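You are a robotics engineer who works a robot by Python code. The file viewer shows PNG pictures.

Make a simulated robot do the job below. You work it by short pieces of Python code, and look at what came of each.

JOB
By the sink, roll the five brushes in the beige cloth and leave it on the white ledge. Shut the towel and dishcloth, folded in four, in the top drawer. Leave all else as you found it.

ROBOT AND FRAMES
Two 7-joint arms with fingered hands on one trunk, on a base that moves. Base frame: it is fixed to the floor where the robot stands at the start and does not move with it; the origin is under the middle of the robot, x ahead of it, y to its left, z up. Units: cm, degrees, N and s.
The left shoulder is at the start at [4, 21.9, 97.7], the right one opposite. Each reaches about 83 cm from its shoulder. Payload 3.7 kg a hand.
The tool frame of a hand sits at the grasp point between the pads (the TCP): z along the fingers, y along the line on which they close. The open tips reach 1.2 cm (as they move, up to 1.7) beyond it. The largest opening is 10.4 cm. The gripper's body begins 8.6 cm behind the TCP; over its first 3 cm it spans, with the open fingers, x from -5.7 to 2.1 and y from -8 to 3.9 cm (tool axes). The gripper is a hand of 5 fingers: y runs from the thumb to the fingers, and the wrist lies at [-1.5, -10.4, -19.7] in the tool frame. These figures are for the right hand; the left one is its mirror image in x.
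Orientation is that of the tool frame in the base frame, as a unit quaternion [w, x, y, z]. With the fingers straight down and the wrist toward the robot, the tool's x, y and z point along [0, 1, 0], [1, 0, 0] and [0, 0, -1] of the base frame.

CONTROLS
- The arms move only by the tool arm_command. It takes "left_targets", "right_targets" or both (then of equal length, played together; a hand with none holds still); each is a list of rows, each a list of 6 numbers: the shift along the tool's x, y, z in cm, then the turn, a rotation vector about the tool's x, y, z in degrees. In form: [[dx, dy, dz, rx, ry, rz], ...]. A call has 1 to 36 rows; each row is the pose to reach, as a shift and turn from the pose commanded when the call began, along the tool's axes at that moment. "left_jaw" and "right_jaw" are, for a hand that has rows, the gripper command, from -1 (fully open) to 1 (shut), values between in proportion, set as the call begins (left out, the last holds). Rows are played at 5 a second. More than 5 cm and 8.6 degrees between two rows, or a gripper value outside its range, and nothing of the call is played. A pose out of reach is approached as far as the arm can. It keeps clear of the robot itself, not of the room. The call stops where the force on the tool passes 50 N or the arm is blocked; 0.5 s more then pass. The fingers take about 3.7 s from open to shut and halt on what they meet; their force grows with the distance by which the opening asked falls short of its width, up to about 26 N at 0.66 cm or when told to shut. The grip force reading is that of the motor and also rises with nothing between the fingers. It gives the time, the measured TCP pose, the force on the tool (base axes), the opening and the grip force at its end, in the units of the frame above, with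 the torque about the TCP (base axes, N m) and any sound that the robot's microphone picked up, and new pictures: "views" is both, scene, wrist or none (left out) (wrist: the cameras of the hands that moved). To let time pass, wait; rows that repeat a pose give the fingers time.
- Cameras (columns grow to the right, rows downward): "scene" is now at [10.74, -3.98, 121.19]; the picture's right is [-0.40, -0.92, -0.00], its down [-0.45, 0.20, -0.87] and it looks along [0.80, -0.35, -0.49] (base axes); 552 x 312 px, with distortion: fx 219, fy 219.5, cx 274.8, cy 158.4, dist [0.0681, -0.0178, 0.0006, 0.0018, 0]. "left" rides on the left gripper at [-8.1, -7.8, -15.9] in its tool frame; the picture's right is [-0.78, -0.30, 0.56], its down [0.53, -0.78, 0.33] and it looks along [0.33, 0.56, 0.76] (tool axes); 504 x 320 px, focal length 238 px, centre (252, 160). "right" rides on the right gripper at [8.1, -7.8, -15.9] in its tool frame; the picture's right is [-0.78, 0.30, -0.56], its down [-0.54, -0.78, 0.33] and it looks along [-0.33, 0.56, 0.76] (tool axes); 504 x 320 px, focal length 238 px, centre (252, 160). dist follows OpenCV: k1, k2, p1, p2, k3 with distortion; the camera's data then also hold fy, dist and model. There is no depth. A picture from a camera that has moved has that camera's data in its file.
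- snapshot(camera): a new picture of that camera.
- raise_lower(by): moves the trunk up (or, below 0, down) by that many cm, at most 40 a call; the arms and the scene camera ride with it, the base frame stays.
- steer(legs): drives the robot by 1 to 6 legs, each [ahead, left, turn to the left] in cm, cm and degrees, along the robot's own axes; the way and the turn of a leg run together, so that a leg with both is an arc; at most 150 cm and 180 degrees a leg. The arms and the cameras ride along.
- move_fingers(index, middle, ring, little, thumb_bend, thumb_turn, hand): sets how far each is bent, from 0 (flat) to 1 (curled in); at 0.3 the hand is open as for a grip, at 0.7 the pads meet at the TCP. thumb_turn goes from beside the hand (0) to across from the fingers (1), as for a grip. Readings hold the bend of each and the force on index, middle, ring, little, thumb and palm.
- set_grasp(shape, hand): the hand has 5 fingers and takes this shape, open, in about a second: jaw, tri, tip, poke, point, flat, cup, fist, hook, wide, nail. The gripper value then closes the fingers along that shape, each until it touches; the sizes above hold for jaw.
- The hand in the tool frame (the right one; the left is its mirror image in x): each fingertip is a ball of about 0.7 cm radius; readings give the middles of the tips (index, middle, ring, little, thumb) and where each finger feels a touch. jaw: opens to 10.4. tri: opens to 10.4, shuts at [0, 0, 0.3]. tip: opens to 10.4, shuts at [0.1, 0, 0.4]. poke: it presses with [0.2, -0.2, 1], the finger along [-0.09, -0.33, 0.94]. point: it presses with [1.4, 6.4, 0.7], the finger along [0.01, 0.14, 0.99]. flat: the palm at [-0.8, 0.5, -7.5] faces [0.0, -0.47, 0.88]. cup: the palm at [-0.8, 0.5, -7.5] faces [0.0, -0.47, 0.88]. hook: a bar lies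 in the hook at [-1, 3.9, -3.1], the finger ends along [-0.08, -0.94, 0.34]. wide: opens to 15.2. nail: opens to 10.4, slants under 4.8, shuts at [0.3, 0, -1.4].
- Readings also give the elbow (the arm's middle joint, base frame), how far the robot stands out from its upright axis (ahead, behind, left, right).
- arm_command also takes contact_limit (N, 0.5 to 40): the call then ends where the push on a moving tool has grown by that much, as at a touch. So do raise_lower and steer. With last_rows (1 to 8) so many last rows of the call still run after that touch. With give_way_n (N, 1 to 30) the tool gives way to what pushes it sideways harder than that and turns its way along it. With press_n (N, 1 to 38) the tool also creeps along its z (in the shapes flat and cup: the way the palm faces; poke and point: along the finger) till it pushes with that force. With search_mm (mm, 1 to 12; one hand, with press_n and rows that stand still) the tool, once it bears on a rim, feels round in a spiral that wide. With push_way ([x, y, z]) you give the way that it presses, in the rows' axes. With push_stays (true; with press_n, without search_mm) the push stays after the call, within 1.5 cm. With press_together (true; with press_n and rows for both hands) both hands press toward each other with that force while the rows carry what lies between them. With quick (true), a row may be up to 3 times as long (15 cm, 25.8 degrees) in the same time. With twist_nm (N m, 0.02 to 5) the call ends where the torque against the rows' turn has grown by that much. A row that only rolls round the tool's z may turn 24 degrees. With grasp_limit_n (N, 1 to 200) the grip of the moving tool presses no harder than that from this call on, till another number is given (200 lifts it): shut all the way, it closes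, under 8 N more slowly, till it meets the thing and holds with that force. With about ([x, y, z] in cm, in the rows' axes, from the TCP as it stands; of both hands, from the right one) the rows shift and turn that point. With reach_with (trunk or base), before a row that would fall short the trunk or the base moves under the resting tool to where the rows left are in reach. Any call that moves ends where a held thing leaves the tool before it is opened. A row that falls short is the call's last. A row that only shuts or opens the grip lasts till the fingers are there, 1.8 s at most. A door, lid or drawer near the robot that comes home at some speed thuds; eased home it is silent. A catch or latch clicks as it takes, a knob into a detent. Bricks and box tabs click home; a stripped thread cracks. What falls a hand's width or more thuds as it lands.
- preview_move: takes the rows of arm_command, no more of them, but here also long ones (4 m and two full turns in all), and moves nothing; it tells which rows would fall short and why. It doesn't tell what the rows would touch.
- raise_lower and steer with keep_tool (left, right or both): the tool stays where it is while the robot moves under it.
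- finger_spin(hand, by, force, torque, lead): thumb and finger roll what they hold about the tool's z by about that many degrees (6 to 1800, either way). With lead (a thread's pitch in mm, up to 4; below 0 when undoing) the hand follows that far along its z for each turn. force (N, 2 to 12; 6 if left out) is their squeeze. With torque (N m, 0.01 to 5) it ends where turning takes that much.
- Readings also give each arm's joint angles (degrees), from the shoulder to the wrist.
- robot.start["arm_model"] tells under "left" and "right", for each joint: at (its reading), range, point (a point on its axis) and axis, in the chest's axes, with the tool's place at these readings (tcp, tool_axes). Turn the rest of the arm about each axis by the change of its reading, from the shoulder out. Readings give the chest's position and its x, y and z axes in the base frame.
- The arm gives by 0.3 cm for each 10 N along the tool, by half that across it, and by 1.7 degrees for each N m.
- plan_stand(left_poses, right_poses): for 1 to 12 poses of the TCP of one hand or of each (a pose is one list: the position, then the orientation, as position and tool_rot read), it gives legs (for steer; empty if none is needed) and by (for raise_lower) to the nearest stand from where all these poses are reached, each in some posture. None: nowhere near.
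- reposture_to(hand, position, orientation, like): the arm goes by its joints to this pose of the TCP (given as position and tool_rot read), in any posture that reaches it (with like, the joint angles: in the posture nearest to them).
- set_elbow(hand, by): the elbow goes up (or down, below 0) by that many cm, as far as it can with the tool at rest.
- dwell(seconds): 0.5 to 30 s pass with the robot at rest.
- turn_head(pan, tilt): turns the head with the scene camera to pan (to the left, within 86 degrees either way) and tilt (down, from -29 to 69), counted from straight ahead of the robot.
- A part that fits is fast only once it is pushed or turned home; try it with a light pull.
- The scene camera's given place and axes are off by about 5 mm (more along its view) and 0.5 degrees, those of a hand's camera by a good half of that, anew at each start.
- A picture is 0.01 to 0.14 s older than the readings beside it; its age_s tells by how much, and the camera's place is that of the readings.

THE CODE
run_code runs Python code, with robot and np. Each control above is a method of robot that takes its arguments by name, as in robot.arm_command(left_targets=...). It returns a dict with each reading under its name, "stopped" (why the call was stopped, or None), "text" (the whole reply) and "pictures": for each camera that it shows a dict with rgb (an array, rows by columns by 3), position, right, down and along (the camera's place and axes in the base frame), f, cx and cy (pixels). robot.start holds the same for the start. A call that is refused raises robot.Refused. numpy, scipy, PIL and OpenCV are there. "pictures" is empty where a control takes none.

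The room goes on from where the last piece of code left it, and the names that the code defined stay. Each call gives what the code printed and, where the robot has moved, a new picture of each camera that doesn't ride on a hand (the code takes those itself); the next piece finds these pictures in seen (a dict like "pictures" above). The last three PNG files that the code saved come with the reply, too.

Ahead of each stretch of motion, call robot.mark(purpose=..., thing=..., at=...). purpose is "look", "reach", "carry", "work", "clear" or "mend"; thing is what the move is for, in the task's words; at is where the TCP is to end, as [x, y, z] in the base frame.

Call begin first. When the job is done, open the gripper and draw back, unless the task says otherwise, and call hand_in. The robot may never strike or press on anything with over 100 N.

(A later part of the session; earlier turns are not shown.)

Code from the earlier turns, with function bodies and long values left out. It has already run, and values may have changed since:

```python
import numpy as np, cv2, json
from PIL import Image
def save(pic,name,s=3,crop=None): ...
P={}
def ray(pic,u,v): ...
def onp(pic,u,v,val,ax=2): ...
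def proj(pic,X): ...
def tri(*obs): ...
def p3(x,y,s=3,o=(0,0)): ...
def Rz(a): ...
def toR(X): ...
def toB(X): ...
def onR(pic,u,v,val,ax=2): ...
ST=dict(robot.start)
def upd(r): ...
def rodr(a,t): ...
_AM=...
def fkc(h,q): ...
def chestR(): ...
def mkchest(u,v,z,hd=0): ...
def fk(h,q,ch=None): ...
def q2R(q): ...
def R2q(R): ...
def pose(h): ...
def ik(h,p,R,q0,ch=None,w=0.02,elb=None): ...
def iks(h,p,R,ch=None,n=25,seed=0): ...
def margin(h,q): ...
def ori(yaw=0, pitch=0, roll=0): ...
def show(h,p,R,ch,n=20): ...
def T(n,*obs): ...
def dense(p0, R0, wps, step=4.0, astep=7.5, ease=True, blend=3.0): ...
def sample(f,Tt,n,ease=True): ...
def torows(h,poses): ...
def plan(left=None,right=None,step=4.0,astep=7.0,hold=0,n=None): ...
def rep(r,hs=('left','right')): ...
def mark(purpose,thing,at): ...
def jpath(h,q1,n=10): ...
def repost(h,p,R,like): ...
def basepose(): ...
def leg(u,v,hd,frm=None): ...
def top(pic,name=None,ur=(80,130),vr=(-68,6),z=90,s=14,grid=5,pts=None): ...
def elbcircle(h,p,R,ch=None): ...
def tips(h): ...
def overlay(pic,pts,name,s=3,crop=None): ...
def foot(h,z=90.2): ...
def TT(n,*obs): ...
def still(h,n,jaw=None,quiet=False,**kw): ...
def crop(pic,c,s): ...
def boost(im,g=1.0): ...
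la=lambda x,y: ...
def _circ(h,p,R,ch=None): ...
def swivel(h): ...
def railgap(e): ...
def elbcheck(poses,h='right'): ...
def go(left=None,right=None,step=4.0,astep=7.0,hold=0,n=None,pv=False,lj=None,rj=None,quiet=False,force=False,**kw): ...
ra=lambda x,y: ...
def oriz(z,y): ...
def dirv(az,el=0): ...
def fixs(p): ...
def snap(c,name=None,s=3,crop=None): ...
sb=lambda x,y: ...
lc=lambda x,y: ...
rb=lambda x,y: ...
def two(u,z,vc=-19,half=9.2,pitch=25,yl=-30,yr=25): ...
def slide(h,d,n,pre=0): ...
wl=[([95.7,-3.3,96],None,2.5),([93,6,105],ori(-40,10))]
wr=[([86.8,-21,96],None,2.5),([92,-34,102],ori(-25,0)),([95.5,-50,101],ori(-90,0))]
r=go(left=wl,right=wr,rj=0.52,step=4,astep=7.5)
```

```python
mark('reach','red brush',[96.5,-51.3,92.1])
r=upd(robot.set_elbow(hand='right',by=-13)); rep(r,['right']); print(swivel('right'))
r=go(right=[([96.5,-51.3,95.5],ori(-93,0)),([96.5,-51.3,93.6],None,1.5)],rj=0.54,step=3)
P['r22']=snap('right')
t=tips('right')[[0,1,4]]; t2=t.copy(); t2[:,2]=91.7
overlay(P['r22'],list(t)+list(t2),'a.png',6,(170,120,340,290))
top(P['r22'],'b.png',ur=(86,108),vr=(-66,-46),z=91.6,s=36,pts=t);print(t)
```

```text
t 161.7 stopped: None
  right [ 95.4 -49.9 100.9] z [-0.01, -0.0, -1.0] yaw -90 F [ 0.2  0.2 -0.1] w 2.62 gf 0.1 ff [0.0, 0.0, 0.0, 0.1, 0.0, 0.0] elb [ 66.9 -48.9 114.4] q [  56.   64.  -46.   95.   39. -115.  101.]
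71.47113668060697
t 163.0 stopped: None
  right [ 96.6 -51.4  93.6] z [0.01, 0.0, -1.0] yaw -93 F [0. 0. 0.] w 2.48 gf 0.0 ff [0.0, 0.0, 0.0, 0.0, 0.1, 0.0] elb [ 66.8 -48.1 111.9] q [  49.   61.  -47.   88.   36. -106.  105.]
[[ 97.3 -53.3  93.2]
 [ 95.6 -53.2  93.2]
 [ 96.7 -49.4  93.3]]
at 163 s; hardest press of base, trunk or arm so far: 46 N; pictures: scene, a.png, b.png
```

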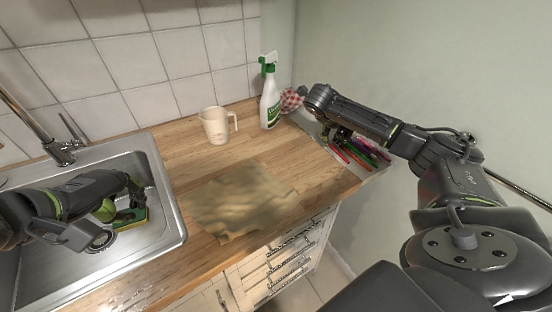

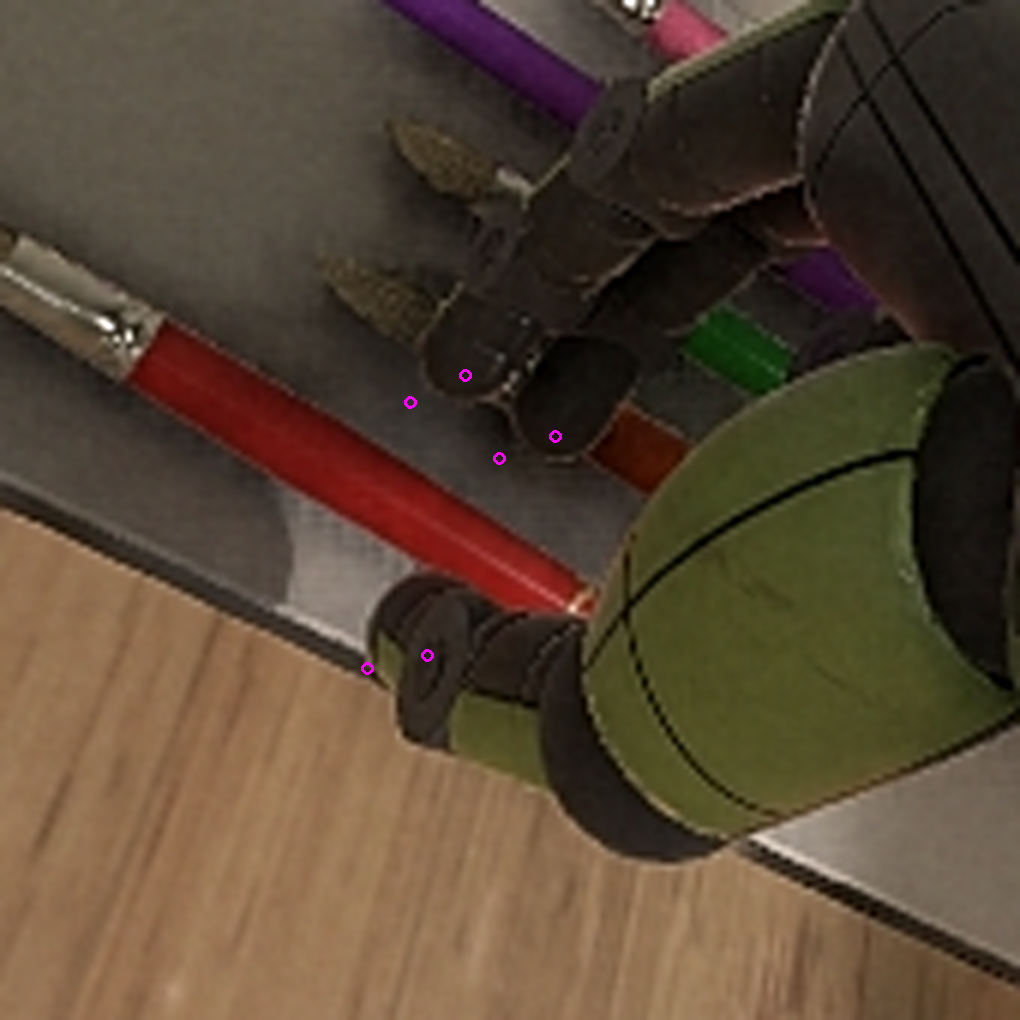

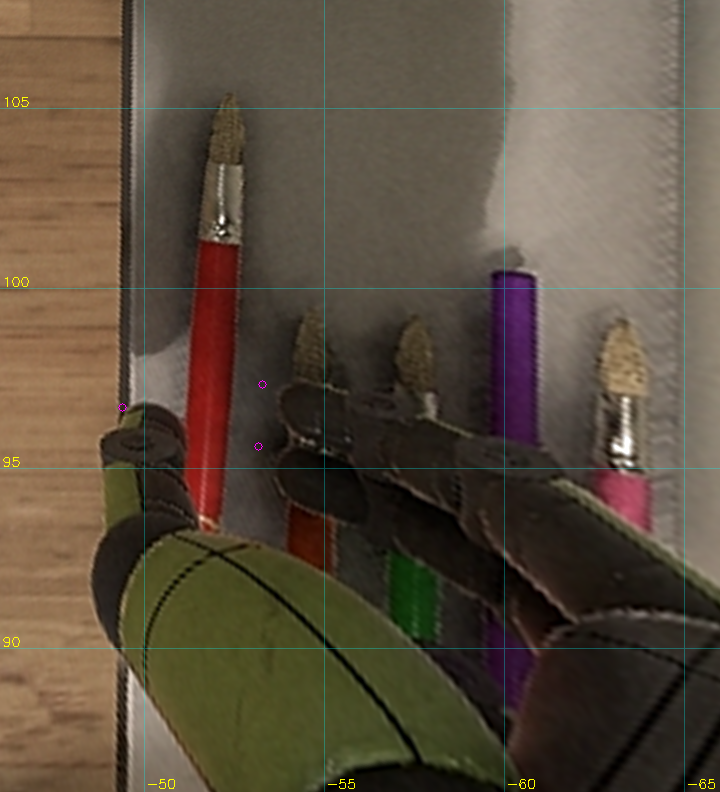

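```python
CAMFIX={'right':np.array([0,-0.4,0.]),'left':np.array([0,0,0.])}
def snap(c,name=None,s=3,crop=None):
    p=fixs(robot.snapshot(camera=c)['pictures'][c])
    if c in CAMFIX:
        p=dict(p); p['position']=np.array(p['position'])+q2R(ST[c+'_tool_rot'])@CAMFIX[c]
    if name: save(p,name,s,crop)
    return p
r=go(right=[([96.5,-50.95,93.1],None,0.8),([96.5,-50.95,91.5],None)],step=0.5,contact_limit=2.5)
r=still('right',7,jaw=1,grasp_limit_n=6)
print(ST['right_fingertips'])
snap('right','a.png',5,(170,120,340,290))
mark('carry','red brush',[96.5,-50,96])
p,R=pose('right')
r=go(right=[(p+[0,0,4],R)],step=1.2)
snap('right','b.png',2);
```

```text
t 164.8 stopped: stopped in row 6 (right hand): the force on the tool changed by as much as was asked; the commanded pose now lies on the row's line, as far along as the tool got
  right [ 96.5 -51.   92. ] z [0.01, 0.0, -1.0] yaw -93 F [ 0.4 -0.   1. ] w 2.48 gf 0.1 ff [0.1, 1.1, 0.0, 0.0, 0.0, 0.0] elb [ 66.8 -47.9 111.2] q [  47.   61.  -47.   88.   35. -105.  106.]
t 167.2 stopped: None
  right [ 96.4 -50.9  92.1] z [0.01, 0.0, -1.0] yaw -93 F [-0.5 -0.1  2.1] w 0.66 gf 5.1 ff [2.7, 2.0, 0.1, 0.0, 4.3, 0.1] elb [ 66.8 -47.9 111.2] q [  47.   61.  -47.   88.   35. -105.  106.]
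[[0.91, 0.67, 0.36], [-0.75, 0.72, 0.26], [-2.52, -0.63, -6.31], [-3.66, -0.61, -6.94], [-0.03, -1.28, 0.26]]
t 168.2 stopped: stopped in row 4 (right hand): the held thing left the tool; the commanded pose is now the measured one
  right [ 96.5 -50.9  95.1] z [0.01, 0.0, -1.0] yaw -93 F [ 0.3  0.1 -0.1] w 0.0 gf 0.0 ff [0.0, 0.1, 0.0, 0.0, 0.0, 0.0] elb [ 67.1 -48.2 112.1] q [  50.   62.  -46.   89.   36. -108.  104.]
at 168 s; hardest press of base, trunk or arm so far: 46 N; pictures: scene, a.png, b.png
```

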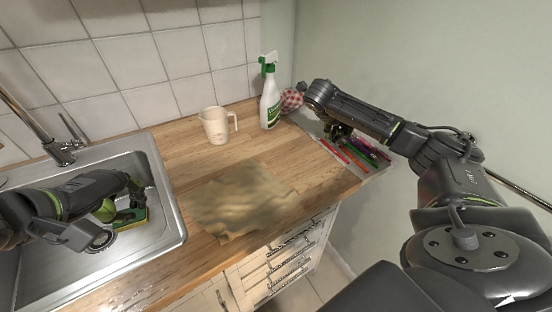

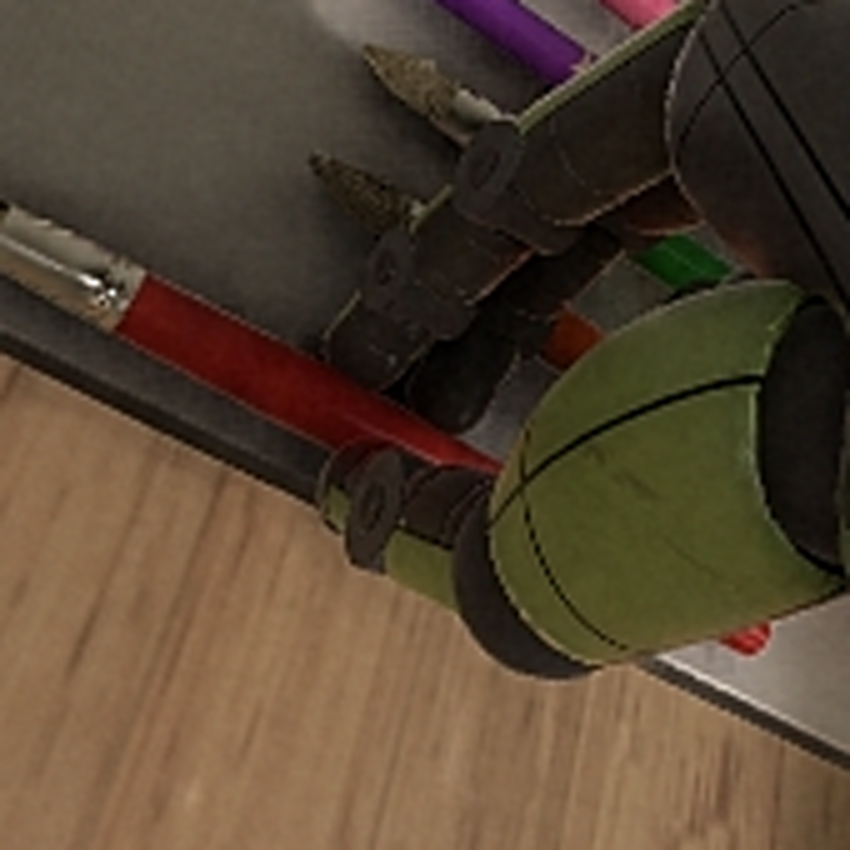

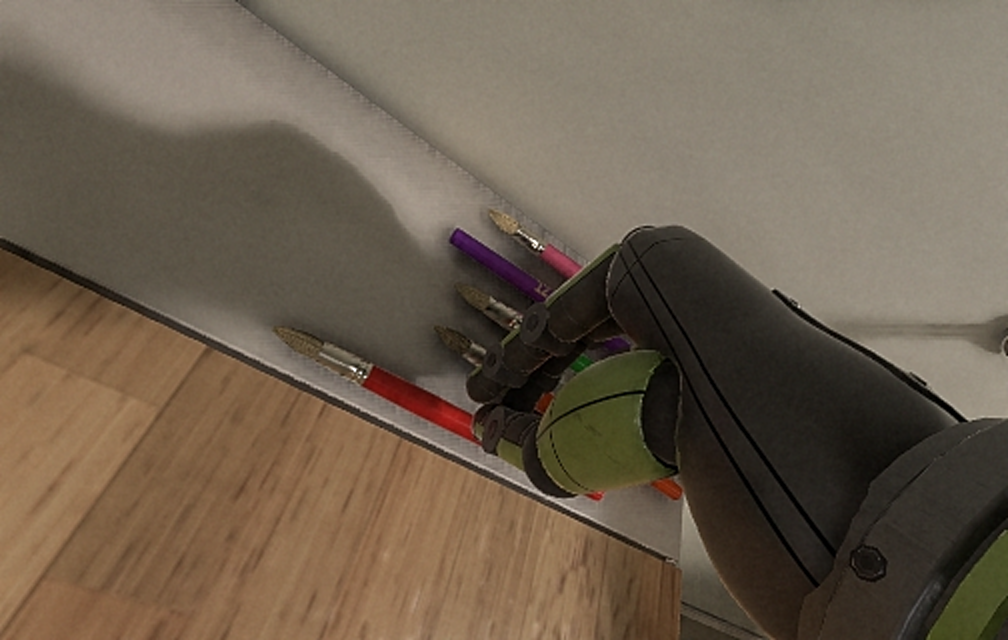

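```python
mark('mend','red brush',[96.5,-50.7,93])
r=upd(robot.set_grasp(shape='nail',hand='right')); print(ST['right_fingertips'])
r=still('right',5,jaw=0.57); print(ST['right_fingertips'])
P['r23']=snap('right')
t=tips('right')[[0,4]]
overlay(P['r23'],list(t),'a.png',6,(170,120,340,290))
top(P['r23'],'b.png',ur=(80,108),vr=(-66,-46),z=91.6,s=32,pts=t);print(t)
```

```text
[[0.17, 5.5, 0.34], [-0.97, -0.42, -4.4], [-2.36, -0.8, -5.56], [-3.56, -0.84, -6.22], [0.02, -5.87, 0.22]]
t 171.8 stopped: None
  right [ 96.5 -50.9  95.1] z [0.01, 0.0, -1.0] yaw -93 F [ 0.3  0.  -0.1] w 2.2 gf 0.0 ff [0.0, 0.0, 0.0, 0.0, 0.1, 0.0] elb [ 67.1 -48.2 112.1] q [  50.   61.  -46.   89.   36. -108.  104.]
[[0.2, 1.83, -1.43], [-0.97, -0.33, -4.7], [-2.45, -0.71, -5.57], [-3.74, -0.78, -6.16], [0.16, -1.96, -1.5]]
[[ 96.6 -52.8  96.5]
 [ 96.8 -49.   96.6]]
at 172 s; hardest press of base, trunk or arm so far: 46 N; pictures: scene, a.png, b.png
```

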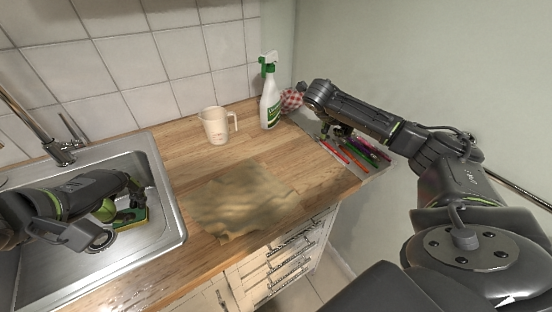

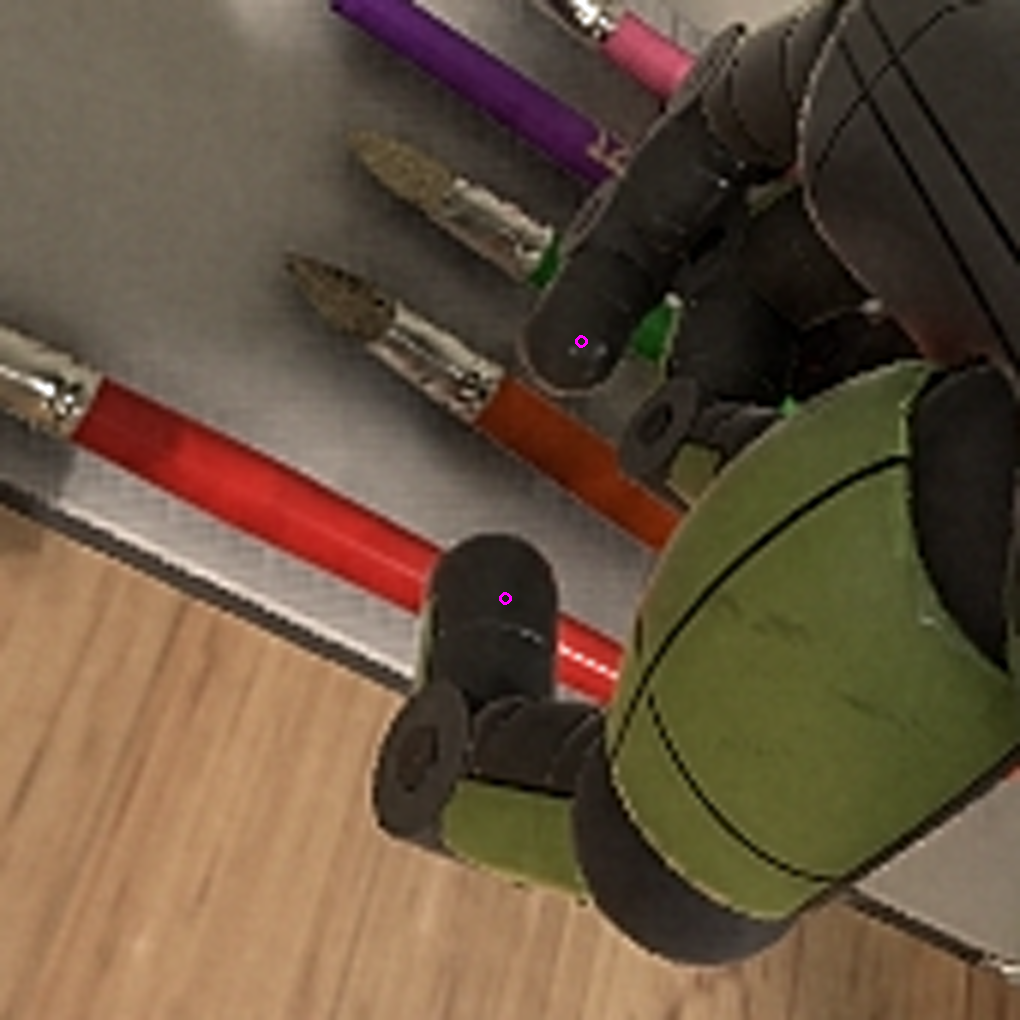

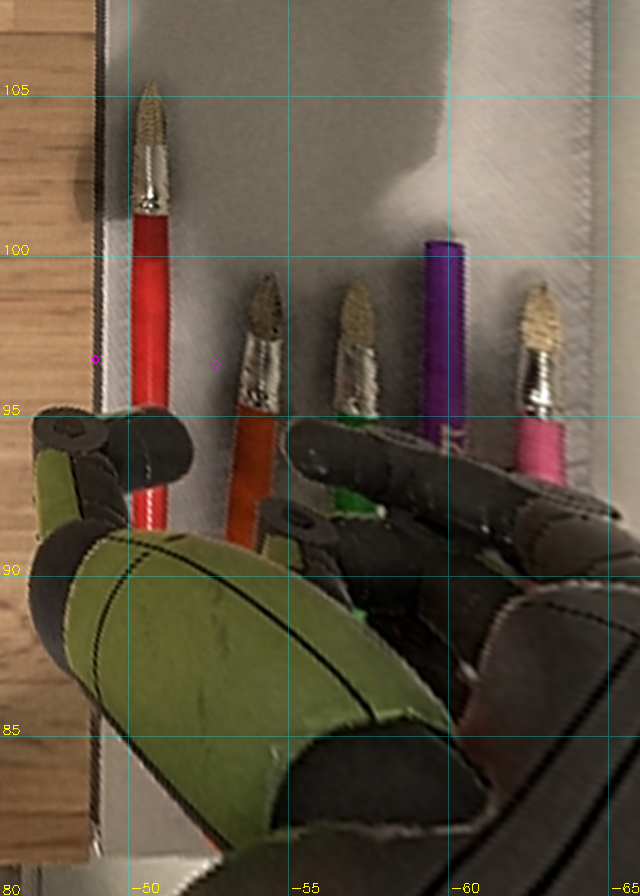

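```python
def nailpick(p,yaw,name,pitch=0,jaw=None,zt=90.3):
    r=go(right=[([p[0],p[1],zt+1.2],ori(yaw,pitch),2.0),([p[0],p[1],zt-0.8],None,0.5)],contact_limit=2.0,rj=jaw)
    r=still('right',2,press_n=3,quiet=True)
    r=still('right',5,jaw=1,grasp_limit_n=5,press_n=3)
    print(ST['right_fingertips'][0],ST['right_fingertips'][4])
    return r
nailpick([96.4,-50.45],-90,'red')
snap('right','a.png',5,(170,120,340,290))
p,R=pose('right')
mark('carry','red brush',p+[0,0,4])
r=go(right=[(p+[0,0,4],R)],step=0.9)
snap('right','b.png',2);
```

```text
t 174.5 stopped: stopped in row 6 (right hand): the force on the tool changed by as much as was asked; the commanded pose now lies on the row's line, as far along as the tool got
  right [ 96.4 -50.5  90.6] z [-0.0, -0.0, -1.0] yaw -90 F [-0.1  0.4 -0.1] w 2.2 gf 0.1 ff [0.0, 0.0, 0.1, 0.0, 0.1, 0.0] elb [ 66.4 -47.9 110.7] q [  45.   61.  -47.   88.   34. -103.  105.]
t 177.9 stopped: None
  right [ 96.4 -50.4  90.3] z [-0.0, -0.0, -1.0] yaw -90 F [ 0.9 -0.4  3.1] w 0.7 gf 4.7 ff [5.0, 0.1, 0.0, 0.0, 5.2, 0.0] elb [ 66.5 -47.8 110.5] q [  44.   60.  -47.   88.   34. -102.  105.]
[0.39, 0.87, -1.41] [0.32, -1.29, -1.56]
t 179.6 stopped: None
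  right [ 96.3 -50.5  94.2] z [-0.0, -0.0, -1.0] yaw -90 F [ 0.1 -0.1 -0.5] w 0.64 gf 4.8 ff [3.9, 0.0, 0.1, 0.0, 3.8, 0.0] elb [ 66.6 -48.2 111.7] q [  48.   62.  -45.   90.   35. -107.  103.]
at 180 s; hardest press of base, trunk or arm so far: 46 N; pictures: scene, a.png, b.png
```

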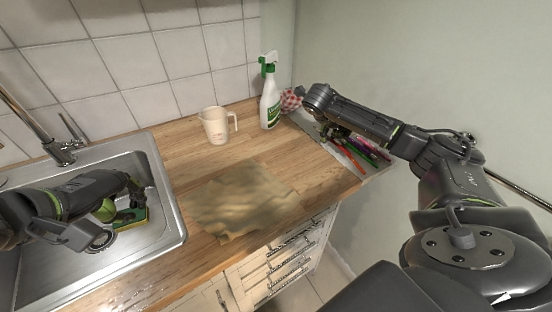

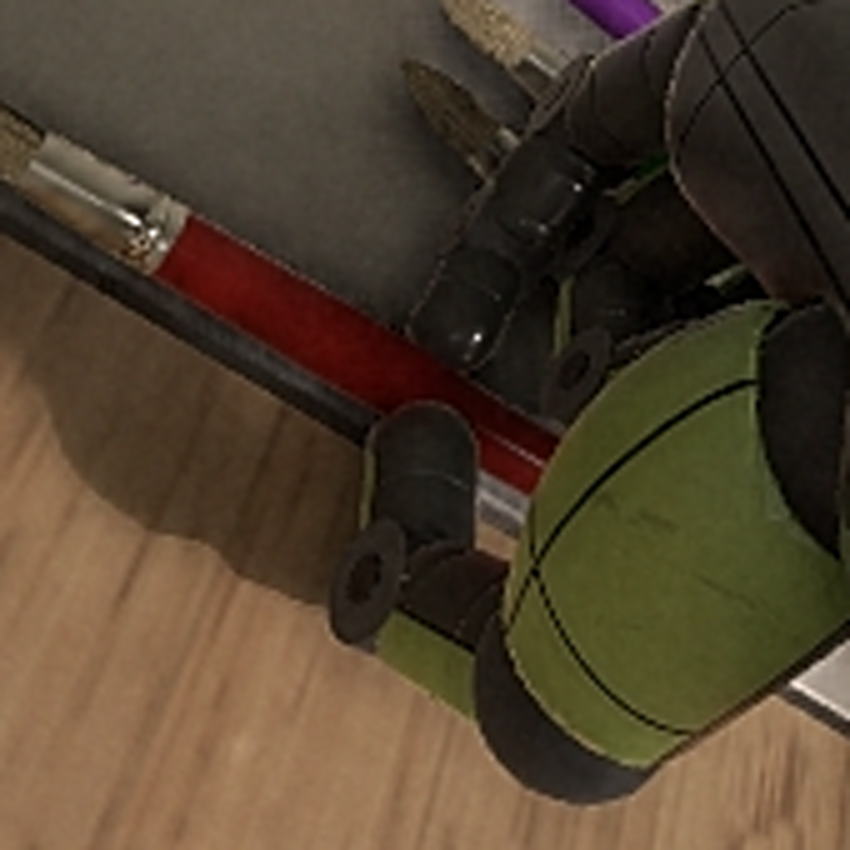

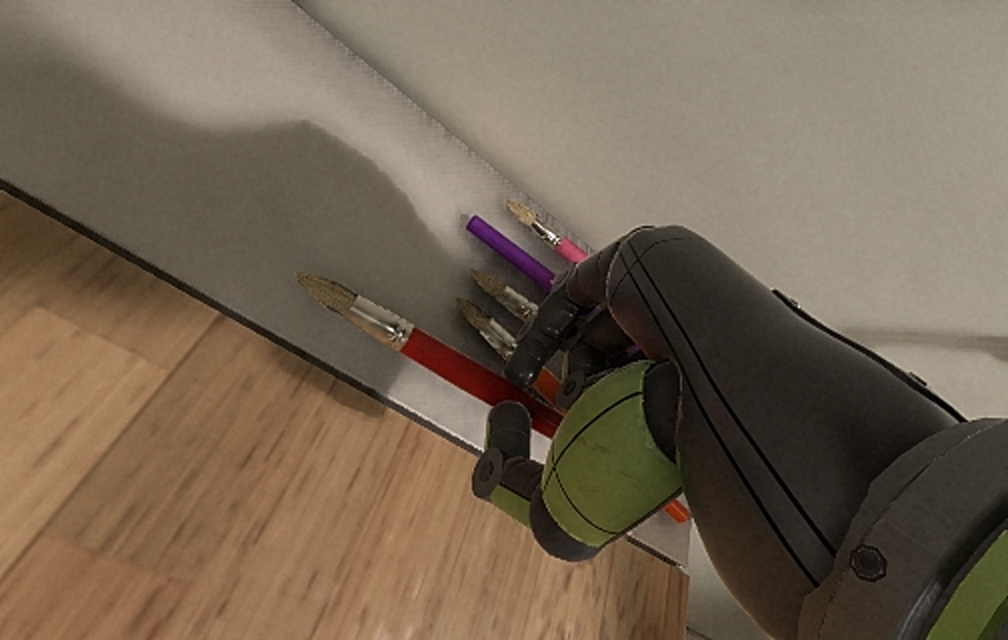

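```python
CY=11.0
def cl(a,b=0): return np.array([92.2,-15.6,0])+Rz(np.radians(CY))@[a,b,0]
tg=cl(1.3)
mark('carry','red brush',tg+[0,0,90.6])
r=go(right=[([95,-40,96],ori(-60,0)),(tg+[0,-2,94.5],ori(CY-3,0)),(tg+[0,0,92],ori(CY,0),1.5)],step=3,astep=7)
snap('right','a.png',2);
r=go(right=[(tg+[0,0,90.0],None)],step=0.5,contact_limit=2)
snap('left','b.png',2);
```

```text
t 184.1 stopped: None
  right [ 93.4 -15.4  92. ] z [0.01, 0.01, -1.0] yaw 11 F [-0.3  0.2  0. ] w 0.56 gf 5.1 ff [4.5, 0.0, 0.0, 0.0, 4.4, 0.0] elb [ 69.5 -44.6 107.5] q [ 46.  51. -59. 126.  35. -78.  55.]
t 185.8 stopped: stopped in row 6 (right hand): the force on the tool changed by as much as was asked; the commanded pose now lies on the row's line, as far along as the tool got
  right [ 93.5 -15.3  90.6] z [0.0, -0.0, -1.0] yaw 11 F [ 0.3 -0.2  0.2] w 0.56 gf 5.3 ff [4.7, 0.0, 0.0, 0.0, 4.8, 0.0] elb [ 69.4 -44.3 106.9] q [ 44.  50. -60. 125.  33. -77.  55.]
at 186 s; hardest press of base, trunk or arm so far: 46 N; pictures: scene, a.png, b.png
```

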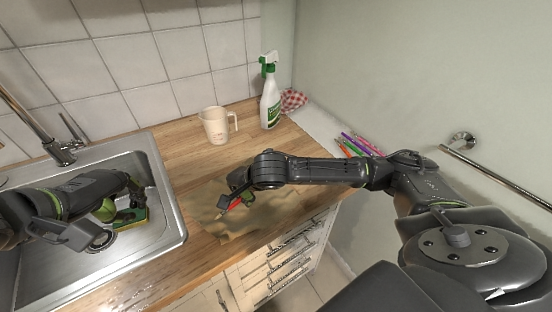

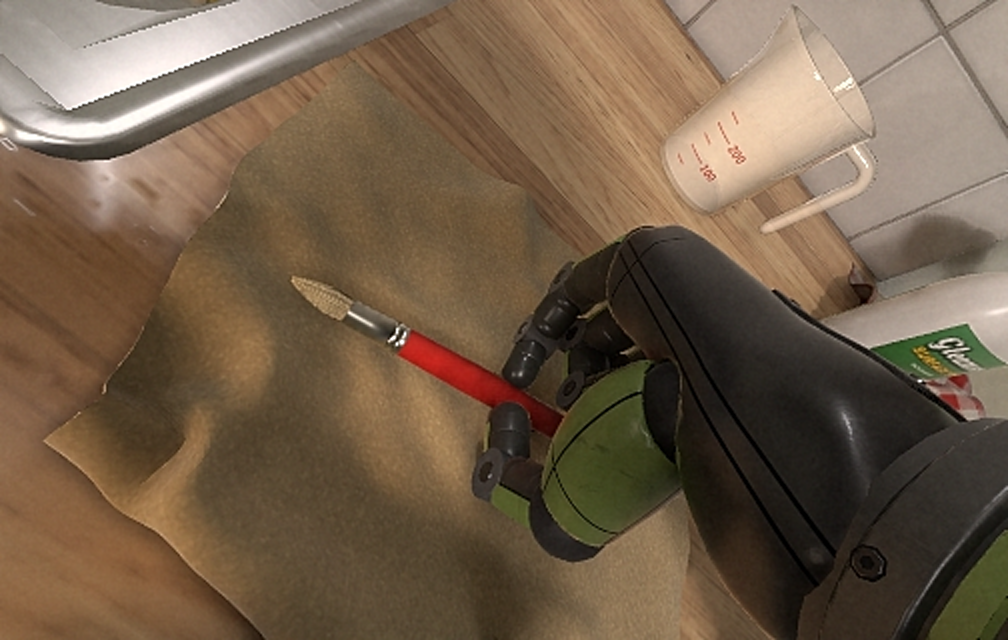

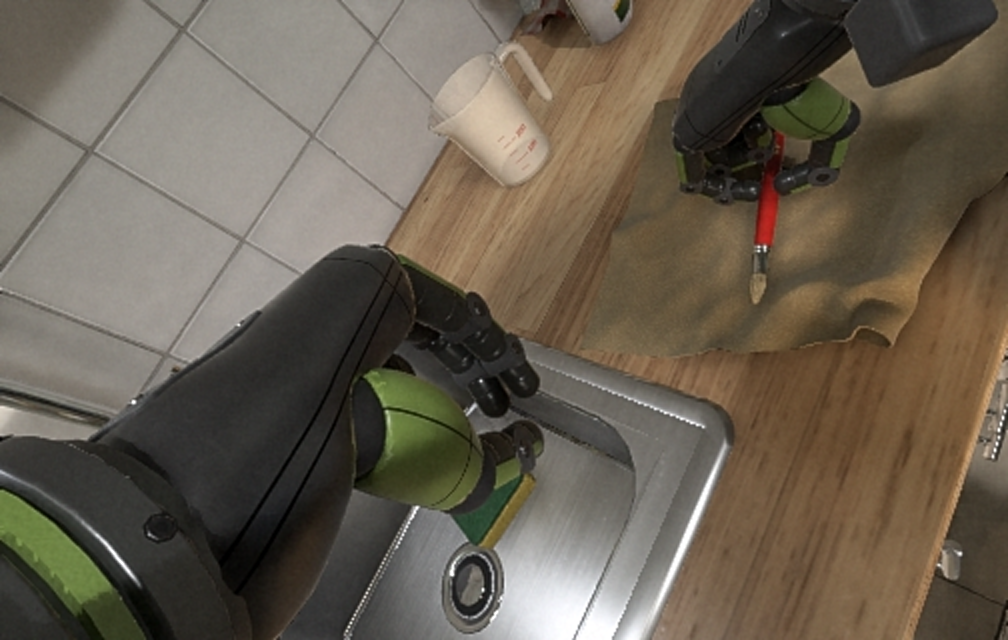

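```python
mark('clear','red brush',tg+[0,0,95])
r=still('right',4,jaw=0.6,quiet=True)
mark('reach','orange brush',[90.5,-52.5,96])
r=go(right=[(tg+[0,0,94],None,2),([93,-38,98],ori(-50,0)),([90.5,-52.5,96],ori(-92,0))],step=4,astep=7.5)
P['r24']=snap('right','a.png',2)
top(P['r24'],'b.png',ur=(78,106),vr=(-66,-46),z=91.6,s=32,pts=tips('right')[[0,4]]);
P['l24']=snap('left');top(P['l24'],'c.png',ur=(78,112),vr=(-35,2),z=91.6,s=20);
```

```text
t 191.4 stopped: None
  right [ 90.4 -52.5  95.9] z [0.0, 0.01, -1.0] yaw -92 F [-0.2 -0.2 -0.3] w 2.08 gf 0.2 ff [0.0, 0.0, 0.0, 0.0, 0.0, 0.0] elb [ 61.1 -51.1 114.8] q [  39.   74.  -40.  102.   43. -106.  108.]
at 191 s; hardest press of base, trunk or arm so far: 46 N; pictures: scene, a.png, b.png, c.png
```

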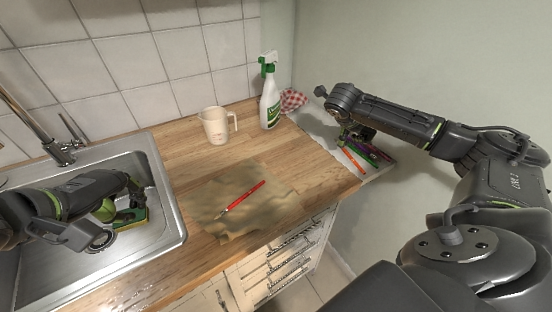

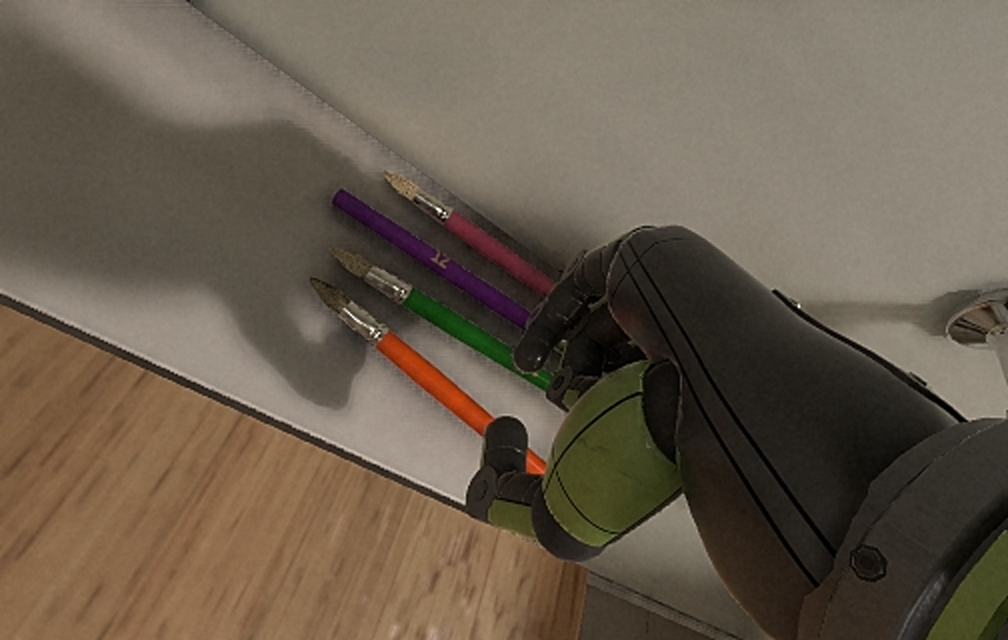

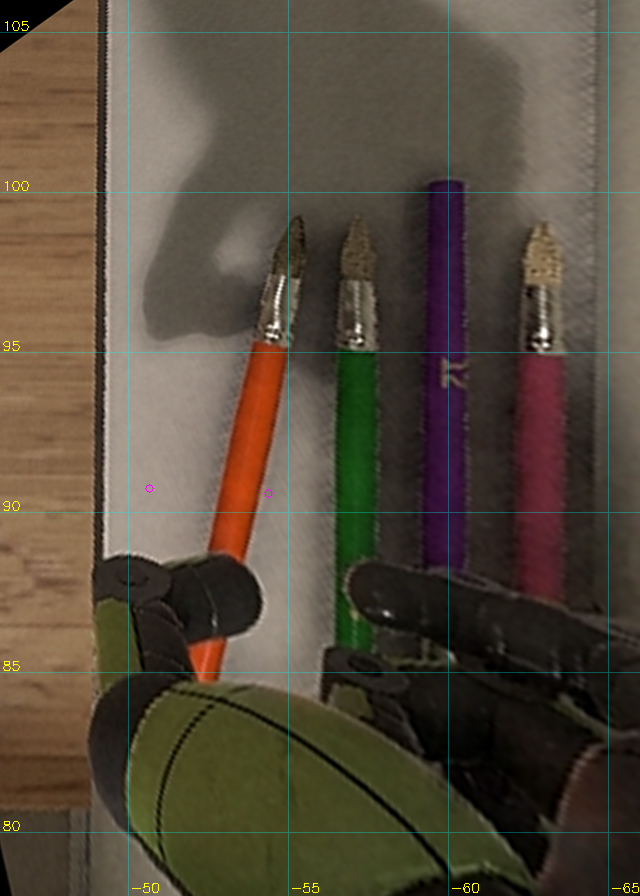

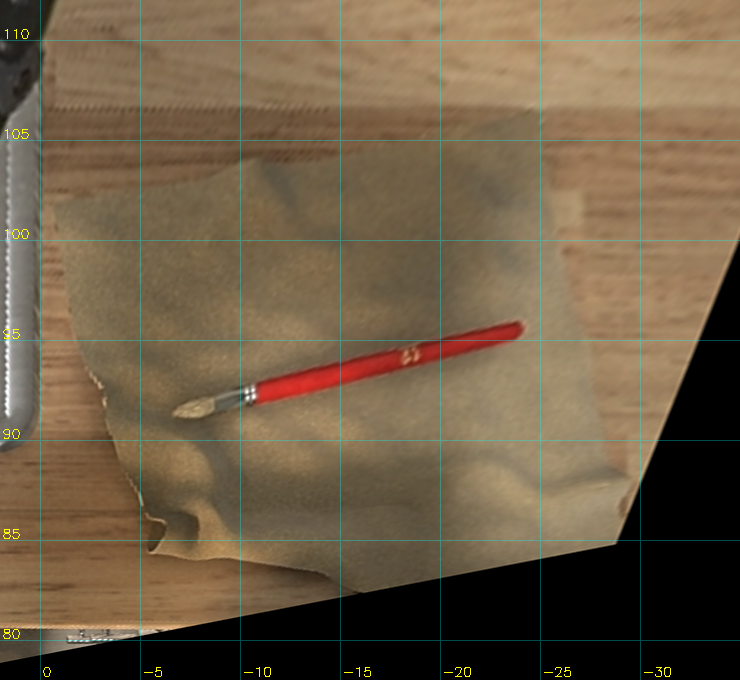

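```python
def sweep(h,p,R,q0=None,sws=(75,60,45,30,15,0,-15),ch=None):
    q=np.array(q0 if q0 is not None else ST[h+'_joint angles'],float)
    c0,rr,dn,out,w,sh=_circ(h,p,R,ch)
    old=_AM[h]['rng'].copy(); _AM[h]['rng']=old*[1,1]+[-25,25]
    try:
        for s in sws:
            e=c0+rr*(dn*np.cos(np.radians(s))+out*np.sin(np.radians(s)))
            q,err=ik(h,p,R,q,ch,w=0.001,elb=e); print('  sw',s,q.round(0),'elb',e,'gap',round(railgap(e),1),'err',round(err,2))
    finally: _AM[h]['rng']=old
print(swivel('right'))
for p,yaw in(([90.4,-52.9,92],-102),([90.4,-56,92],-90),([93.3,-15.4,91],11)):
    print(p); sweep('right',np.array(p),ori(yaw,0))
```

```text
80.52631869734314
[90.4, -52.9, 92]
  sw 75 [  33.   66.  -34.   95.   37. -110.  113.] elb [ 62.6 -49.7 111. ] gap 2.7 err 0.0
  sw 60 [  24.   56.  -15.   95.   23. -115.  102.] elb [ 62.7 -47.3 106. ] gap 4.5 err 0.0
  sw 45 [  21.   46.   -3.   95.    8. -118.   90.] elb [ 63.5 -43.9 101.7] gap 8.9 err 0.0
  sw 30 [  22.   35.    7.   95.   -8. -118.   77.] elb [ 65.  -39.7  98.4] gap 14.0 err 0.0
  sw 15 [  24.   25.   17.   95.  -24. -115.   65.] elb [ 67.1 -35.   96.4] gap 19.1 err 0.0
  sw 0 [  28.   15.   26.   95.  -37. -109.   54.] elb [ 69.7 -30.2  95.7] gap 23.8 err 0.0
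  sw -15 [  34.    6.   35.   95.  -49. -102.   45.] elb [ 72.5 -25.5  96.4] gap 28.0 err 0.0
[90.4, -56, 92]
  sw 75 [  22.   69.  -22.   95.   34. -100.   99.] elb [ 59.9 -50.4 110.9] gap 2.0 err 0.0
  sw 60 [  16.   58.   -6.   95.   22. -105.   88.] elb [ 60.2 -48.  105.9] gap 3.8 err 0.0
  sw 45 [  16.   48.    5.   95.    9. -108.   77.] elb [ 61.3 -44.6 101.7] gap 8.2 err 0.0
  sw 30 [  18.   37.   14.   95.   -5. -109.   65.] elb [ 63.2 -40.6  98.4] gap 13.2 err 0.0
  sw 15 [  22.   27.   22.   95.  -18. -107.   53.] elb [ 65.7 -36.1  96.3] gap 18.2 err 0.0
  sw 0 [  27.   17.   31.   95.  -30. -102.   42.] elb [ 68.7 -31.5  95.6] gap 22.6 err 0.0
  sw -15 [ 33.   9.  40.  95. -41. -95.  33.] elb [ 72.  -27.1  96.3] gap 26.5 err 0.0
[93.3, -15.4, 91]
  sw 75 [ 50.  53. -67. 125.  34. -74.  59.] elb [ 70.2 -45.1 109. ] gap 6.7 err 0.0
  sw 60 [ 34.  46. -47. 125.  31. -82.  47.] elb [ 67.9 -42.7 103.1] gap 9.6 err 0.0
  sw 45 [ 23.  36. -32. 125.  26. -88.  35.] elb [ 65.7 -38.7  98. ] gap 15.1 err 0.0
  sw 30 [ 17.  24. -21. 125.  19. -94.  22.] elb [ 63.9 -33.4  94.1] gap 21.6 err 0.0
  sw 15 [ 13.  12. -12. 125.  12. -97.   9.] elb [ 62.6 -27.2  91.7] gap 28.2 err 0.0
  sw 0 [ 11.  -1.  -4. 125.   4. -99.  -5.] elb [ 61.7 -20.5  90.9] gap 34.7 err 0.0
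  sw -15 [ 11. -14.   4. 125.  -4. -99. -19.] elb [ 61.6 -13.7  91.7] gap 40.7 err 0.0
at 191 s; hardest press of base, trunk or arm so far: 46 N; pictures: none, as the robot has not moved
```

```python
def nailpick(p,yaw,side=1.3,zt=90.35):
    R=ori(yaw,0); y=R[:,1]; p=np.array([p[0],p[1],0.])-0.45*y
    r=go(right=[(p+[0,0,zt+2.0],R,2.0),(p+[0,0,zt+0.7],R,0.7),(p-side*y+[0,0,zt+0.3],R,0.6),(p-side*y+[0,0,zt-0.6],R,0.5)],contact_limit=2.5)
    r=still('right',2,press_n=3,quiet=True)
    r=still('right',5,jaw=1,grasp_limit_n=5,press_n=3)
    print(ST['right_fingertips'][0],ST['right_fingertips'][4])
    return r
mark('reach','orange brush',[90.6,-51.7,90.3])
nailpick([90.3,-53.4],-102)
snap('right','a.png',2)
p,R=pose('right')
mark('carry','orange brush',p+[0,0,4])
r=go(right=[(p+[0,0,4],R)],step=0.9)
P['r25']=snap('right','b.png',2);
top(P['r25'],'c.png',ur=(78,106),vr=(-66,-46),z=91.6,s=24);
```

```text
t 194.8 stopped: stopped in row 9 (right hand): the force on the tool changed by as much as was asked; the commanded pose now lies on the row's line, as far along as the tool got
  right [ 90.8 -51.7  90.2] z [-0.0, -0.0, -1.0] yaw -102 F [-0.1 -0.   0.4] w 2.12 gf 0.1 ff [0.5, 0.0, 0.0, 0.0, 0.0, 0.0] elb [ 63.2 -49.6 111.7] q [  38.   67.  -44.   95.   39. -107.  118.]
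t 197.7 stopped: None
  right [ 90.7 -51.8  90.1] z [-0.0, -0.01, -1.0] yaw -102 F [-0.7 -0.8  3. ] w 0.84 gf 5.2 ff [6.1, 0.0, 0.0, 0.0, 3.1, 0.0] elb [ 63.1 -49.6 111.7] q [  38.   67.  -44.   95.   39. -107.  118.]
[0.31, 1.01, -1.42] [0.26, -1.29, -1.55]
t 199.8 stopped: None
  right [ 90.7 -51.7  94. ] z [-0.0, -0.0, -1.0] yaw -102 F [ 0.  -0.3 -0.1] w 0.8 gf 5.2 ff [3.2, 0.0, 0.0, 0.0, 3.2, 0.1] elb [ 63.3 -50.  112.8] q [  41.   68.  -42.   98.   41. -112.  116.]
at 200 s; hardest press of base, trunk or arm so far: 46 N; pictures: scene, a.png, b.png, c.png
```

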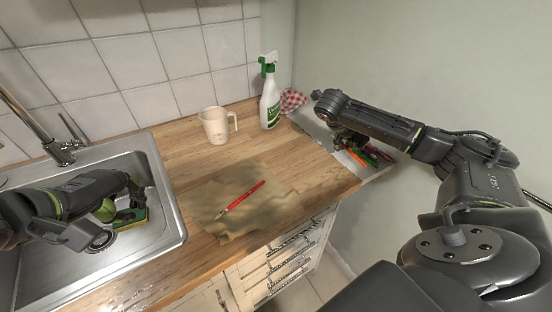

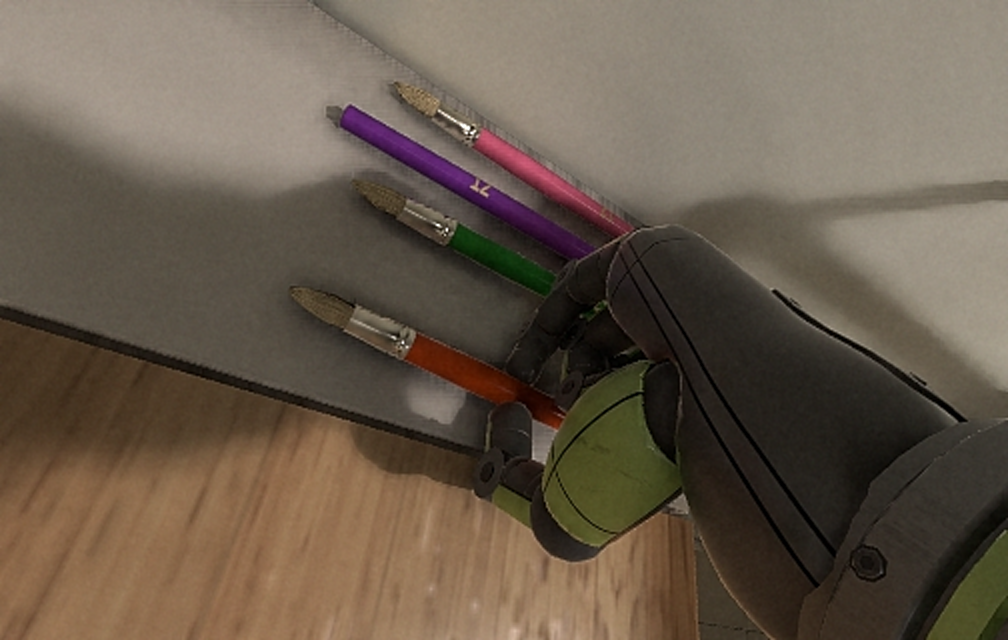

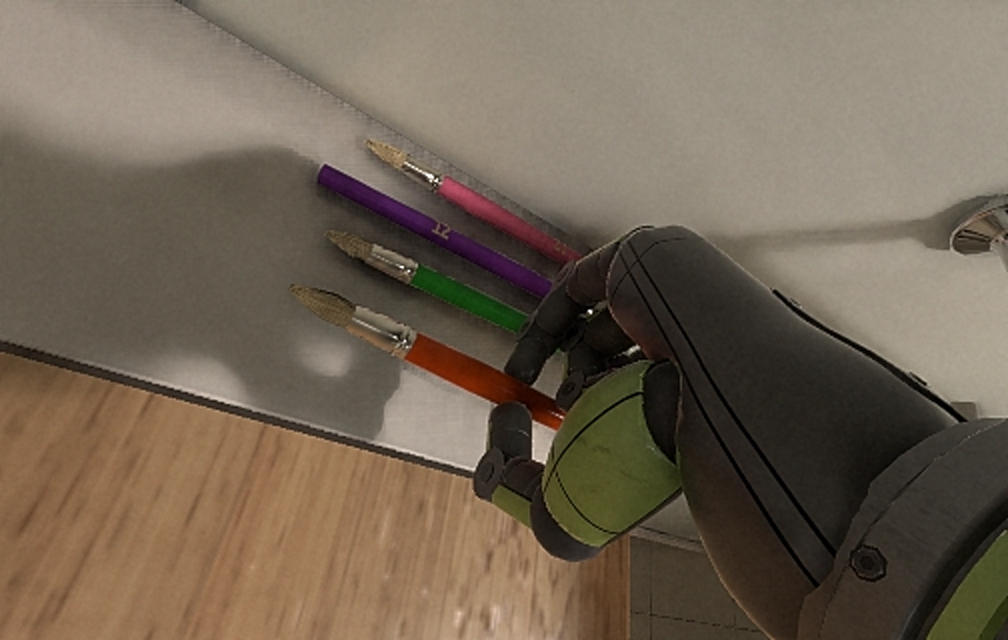

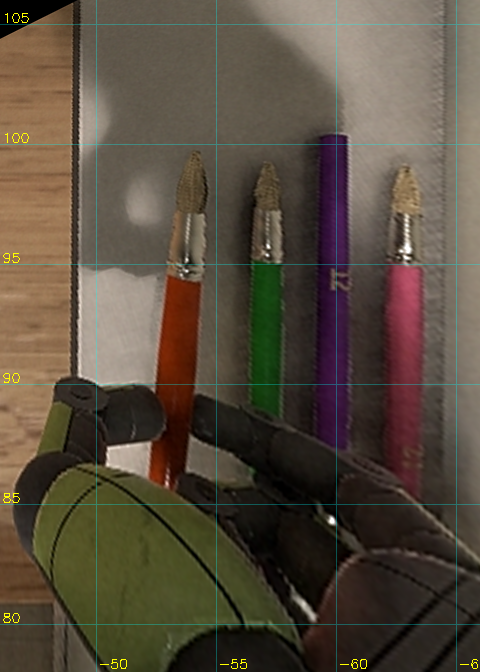

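```python
def hsvmask(pic,name):
    hsv=cv2.cvtColor(pic['rgb'],cv2.COLOR_RGB2HSV).astype(int); H,S_,V=hsv[...,0],hsv[...,1],hsv[...,2]
    m={'red':((H<=3)|(H>=177))&(S_>170),'orange':(H>=5)&(H<=11)&(S_>195),'green':(H>=50)&(H<=75)&(S_>140),'purple':(H>=130)&(H<=152)&(S_>110),'pink':(H>=162)&(H<=176)&(S_>90)&(S_<190)}[name]
    return m&(V>30)
def brushline(pic,name,z,box=None):
    m=cv2.morphologyEx(hsvmask(pic,name).astype('u1'),cv2.MORPH_OPEN,np.ones((2,2),'u1')); ys,xs=np.nonzero(m)
    X=np.array([onR(pic,x-.5,y-.5,z) for x,y in zip(xs,ys)])
    if box is not None: X=X[(X[:,0]>box[0])&(X[:,0]<box[1])&(X[:,1]>box[2])&(X[:,1]<box[3])]
    for it in range(3):
        c=X.mean(0); d=np.linalg.svd(X-c,full_matrices=False)[2][0]; n=np.array([-d[1],d[0],0]); X=X[abs((X-c)@n)<1.0]
    t=(X-c)@d; return c,d,(t.min(),t.max()),len(X)
def inhand(name,pic=None):
    pic=pic or snap('right'); p,R=pose('right')
    c,d,t,n=brushline(pic,name,p[2]+1.25,(p[0]-11,p[0]+11,p[1]-11,p[1]+11))
    if d@R[:,0]<0: d=-d; t=(-t[1],-t[0])
    ct=R.T@(c-p); dt=R.T@d; ang=np.degrees(np.arctan2(-dt[1],dt[0])); y0=ct[1]-dt[1]/dt[0]*ct[0]
    print(name,'in hand: turned',round(ang,1),'y at pinch',round(y0,2),'handle x from',round(ct[0]+t[0],1),'to',round(ct[0]+t[1],1),n)
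    return ang,y0
ang,y0=inhand('orange',P['r25'])
c,d,t,n=brushline(P['l24'],'red',91.7,(80,110,-30,0)); print(c,np.degrees(np.arctan2(d[1],d[0])),t)
CY=12.5
tg=cl(0.0)
mark('carry','orange brush',tg+[0,0,91.8])
r=go(right=[([92,-40,96],ori(-65,0)),(tg+[-.5,-2,94.5],ori(CY-ang-3,0)),(tg+[0,0,93],ori(CY-ang,0),1.5)],step=3,astep=7)
P['r26']=snap('right','a.png',2); inhand('orange',P['r26'])
c,d,t,n=brushline(P['r26'],'red',91.7,(80,110,-30,0)); print(c,np.degrees(np.arctan2(d[1],d[0])),t,Rz(-np.radians(CY))@(c-cl(0)))
```

```text
orange in hand: turned 7.3 y at pinch -0.13 handle x from -2.0 to 4.8 1054
[ 93.5 -16.2  91.7] -76.43905327529768 (np.float64(-5.556010326056173), np.float64(7.722031082294235))
t 204.5 stopped: None
  right [ 92.3 -15.6  92.9] z [0.0, -0.0, -1.0] yaw 5 F [ 0.  -0.3  0.2] w 0.76 gf 4.8 ff [3.8, 0.0, 0.1, 0.0, 3.8, 0.1] elb [ 70.  -44.2 107.4] q [ 46.  50. -60. 130.  32. -85.  62.]
orange in hand: turned 5.3 y at pinch 0.0 handle x from -2.3 to 4.6 1199
[ 92.  -12.1  91.7] 99.96679191626453 (np.float64(-1.6232028327594763), np.float64(1.2086924079934998)) [ 0.6  3.4 91.7]
at 204 s; hardest press of base, trunk or arm so far: 46 N; pictures: scene, a.png
```

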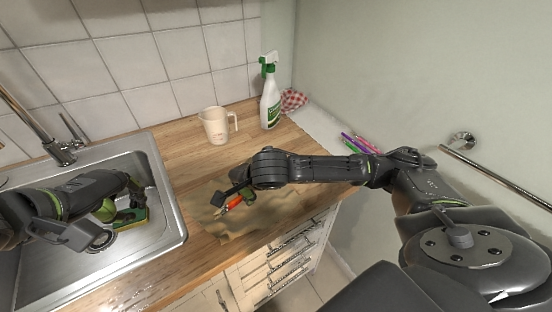

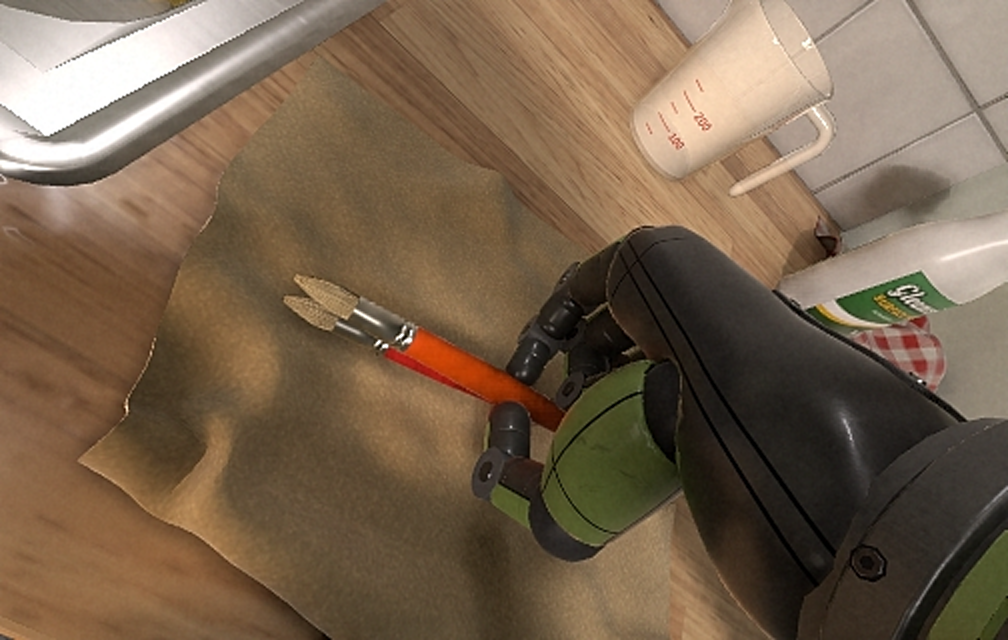

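```python
tg=cl(-0.35)
r=go(right=[(tg+[0,0,91.7],ori(7,0))],step=0.6,contact_limit=1.5)
mark('clear','orange brush',tg+[0,0,95])
r=still('right',4,jaw=0.6,quiet=True)
snap('right','a.png',2)
mark('reach','green brush',[90.5,-55.5,95])
r=go(right=[(tg+[0,0,95],None,2),([93,-38,98],ori(-50,0)),([90.5,-55.5,95],ori(-90,0))],step=4,astep=7.5)
P['r27']=snap('right')
top(P['r27'],'b.png',ur=(78,106),vr=(-66,-46),z=91.6,s=24,pts=tips('right')[[0,4]]);
P['l27']=snap('left');top(P['l27'],'c.png',ur=(78,112),vr=(-35,2),z=91.7,s=20);
c,d,t,n=brushline(P['r27'],'green',91.6,(80,105,-66,-46)); print(c,np.degrees(np.arctan2(d[1],d[0])),t)
```

```text
t 205.6 stopped: None
  right [ 91.8 -15.7  91.8] z [-0.0, -0.0, -1.0] yaw 7 F [ 0.2 -0.6 -0.1] w 0.76 gf 4.5 ff [3.7, 0.0, 0.0, 0.1, 3.7, 0.0] elb [ 69.1 -44.6 107.3] q [ 44.  51. -60. 129.  32. -82.  61.]
t 211.4 stopped: None
  right [ 90.5 -55.5  94.8] z [-0.0, 0.0, -1.0] yaw -90 F [-0.1  0.2 -0.1] w 2.12 gf 0.0 ff [0.0, 0.0, 0.1, 0.0, 0.0, 0.1] elb [ 60.3 -51.6 116. ] q [ 40.  77. -44.  98.  44. -99. 104.]
[ 91.1 -57.1  91.6] 179.5639441910925 (np.float64(-3.912839462611225), np.float64(5.629678695070737))
at 211 s; hardest press of base, trunk or arm so far: 46 N; pictures: scene, a.png, b.png, c.png
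```

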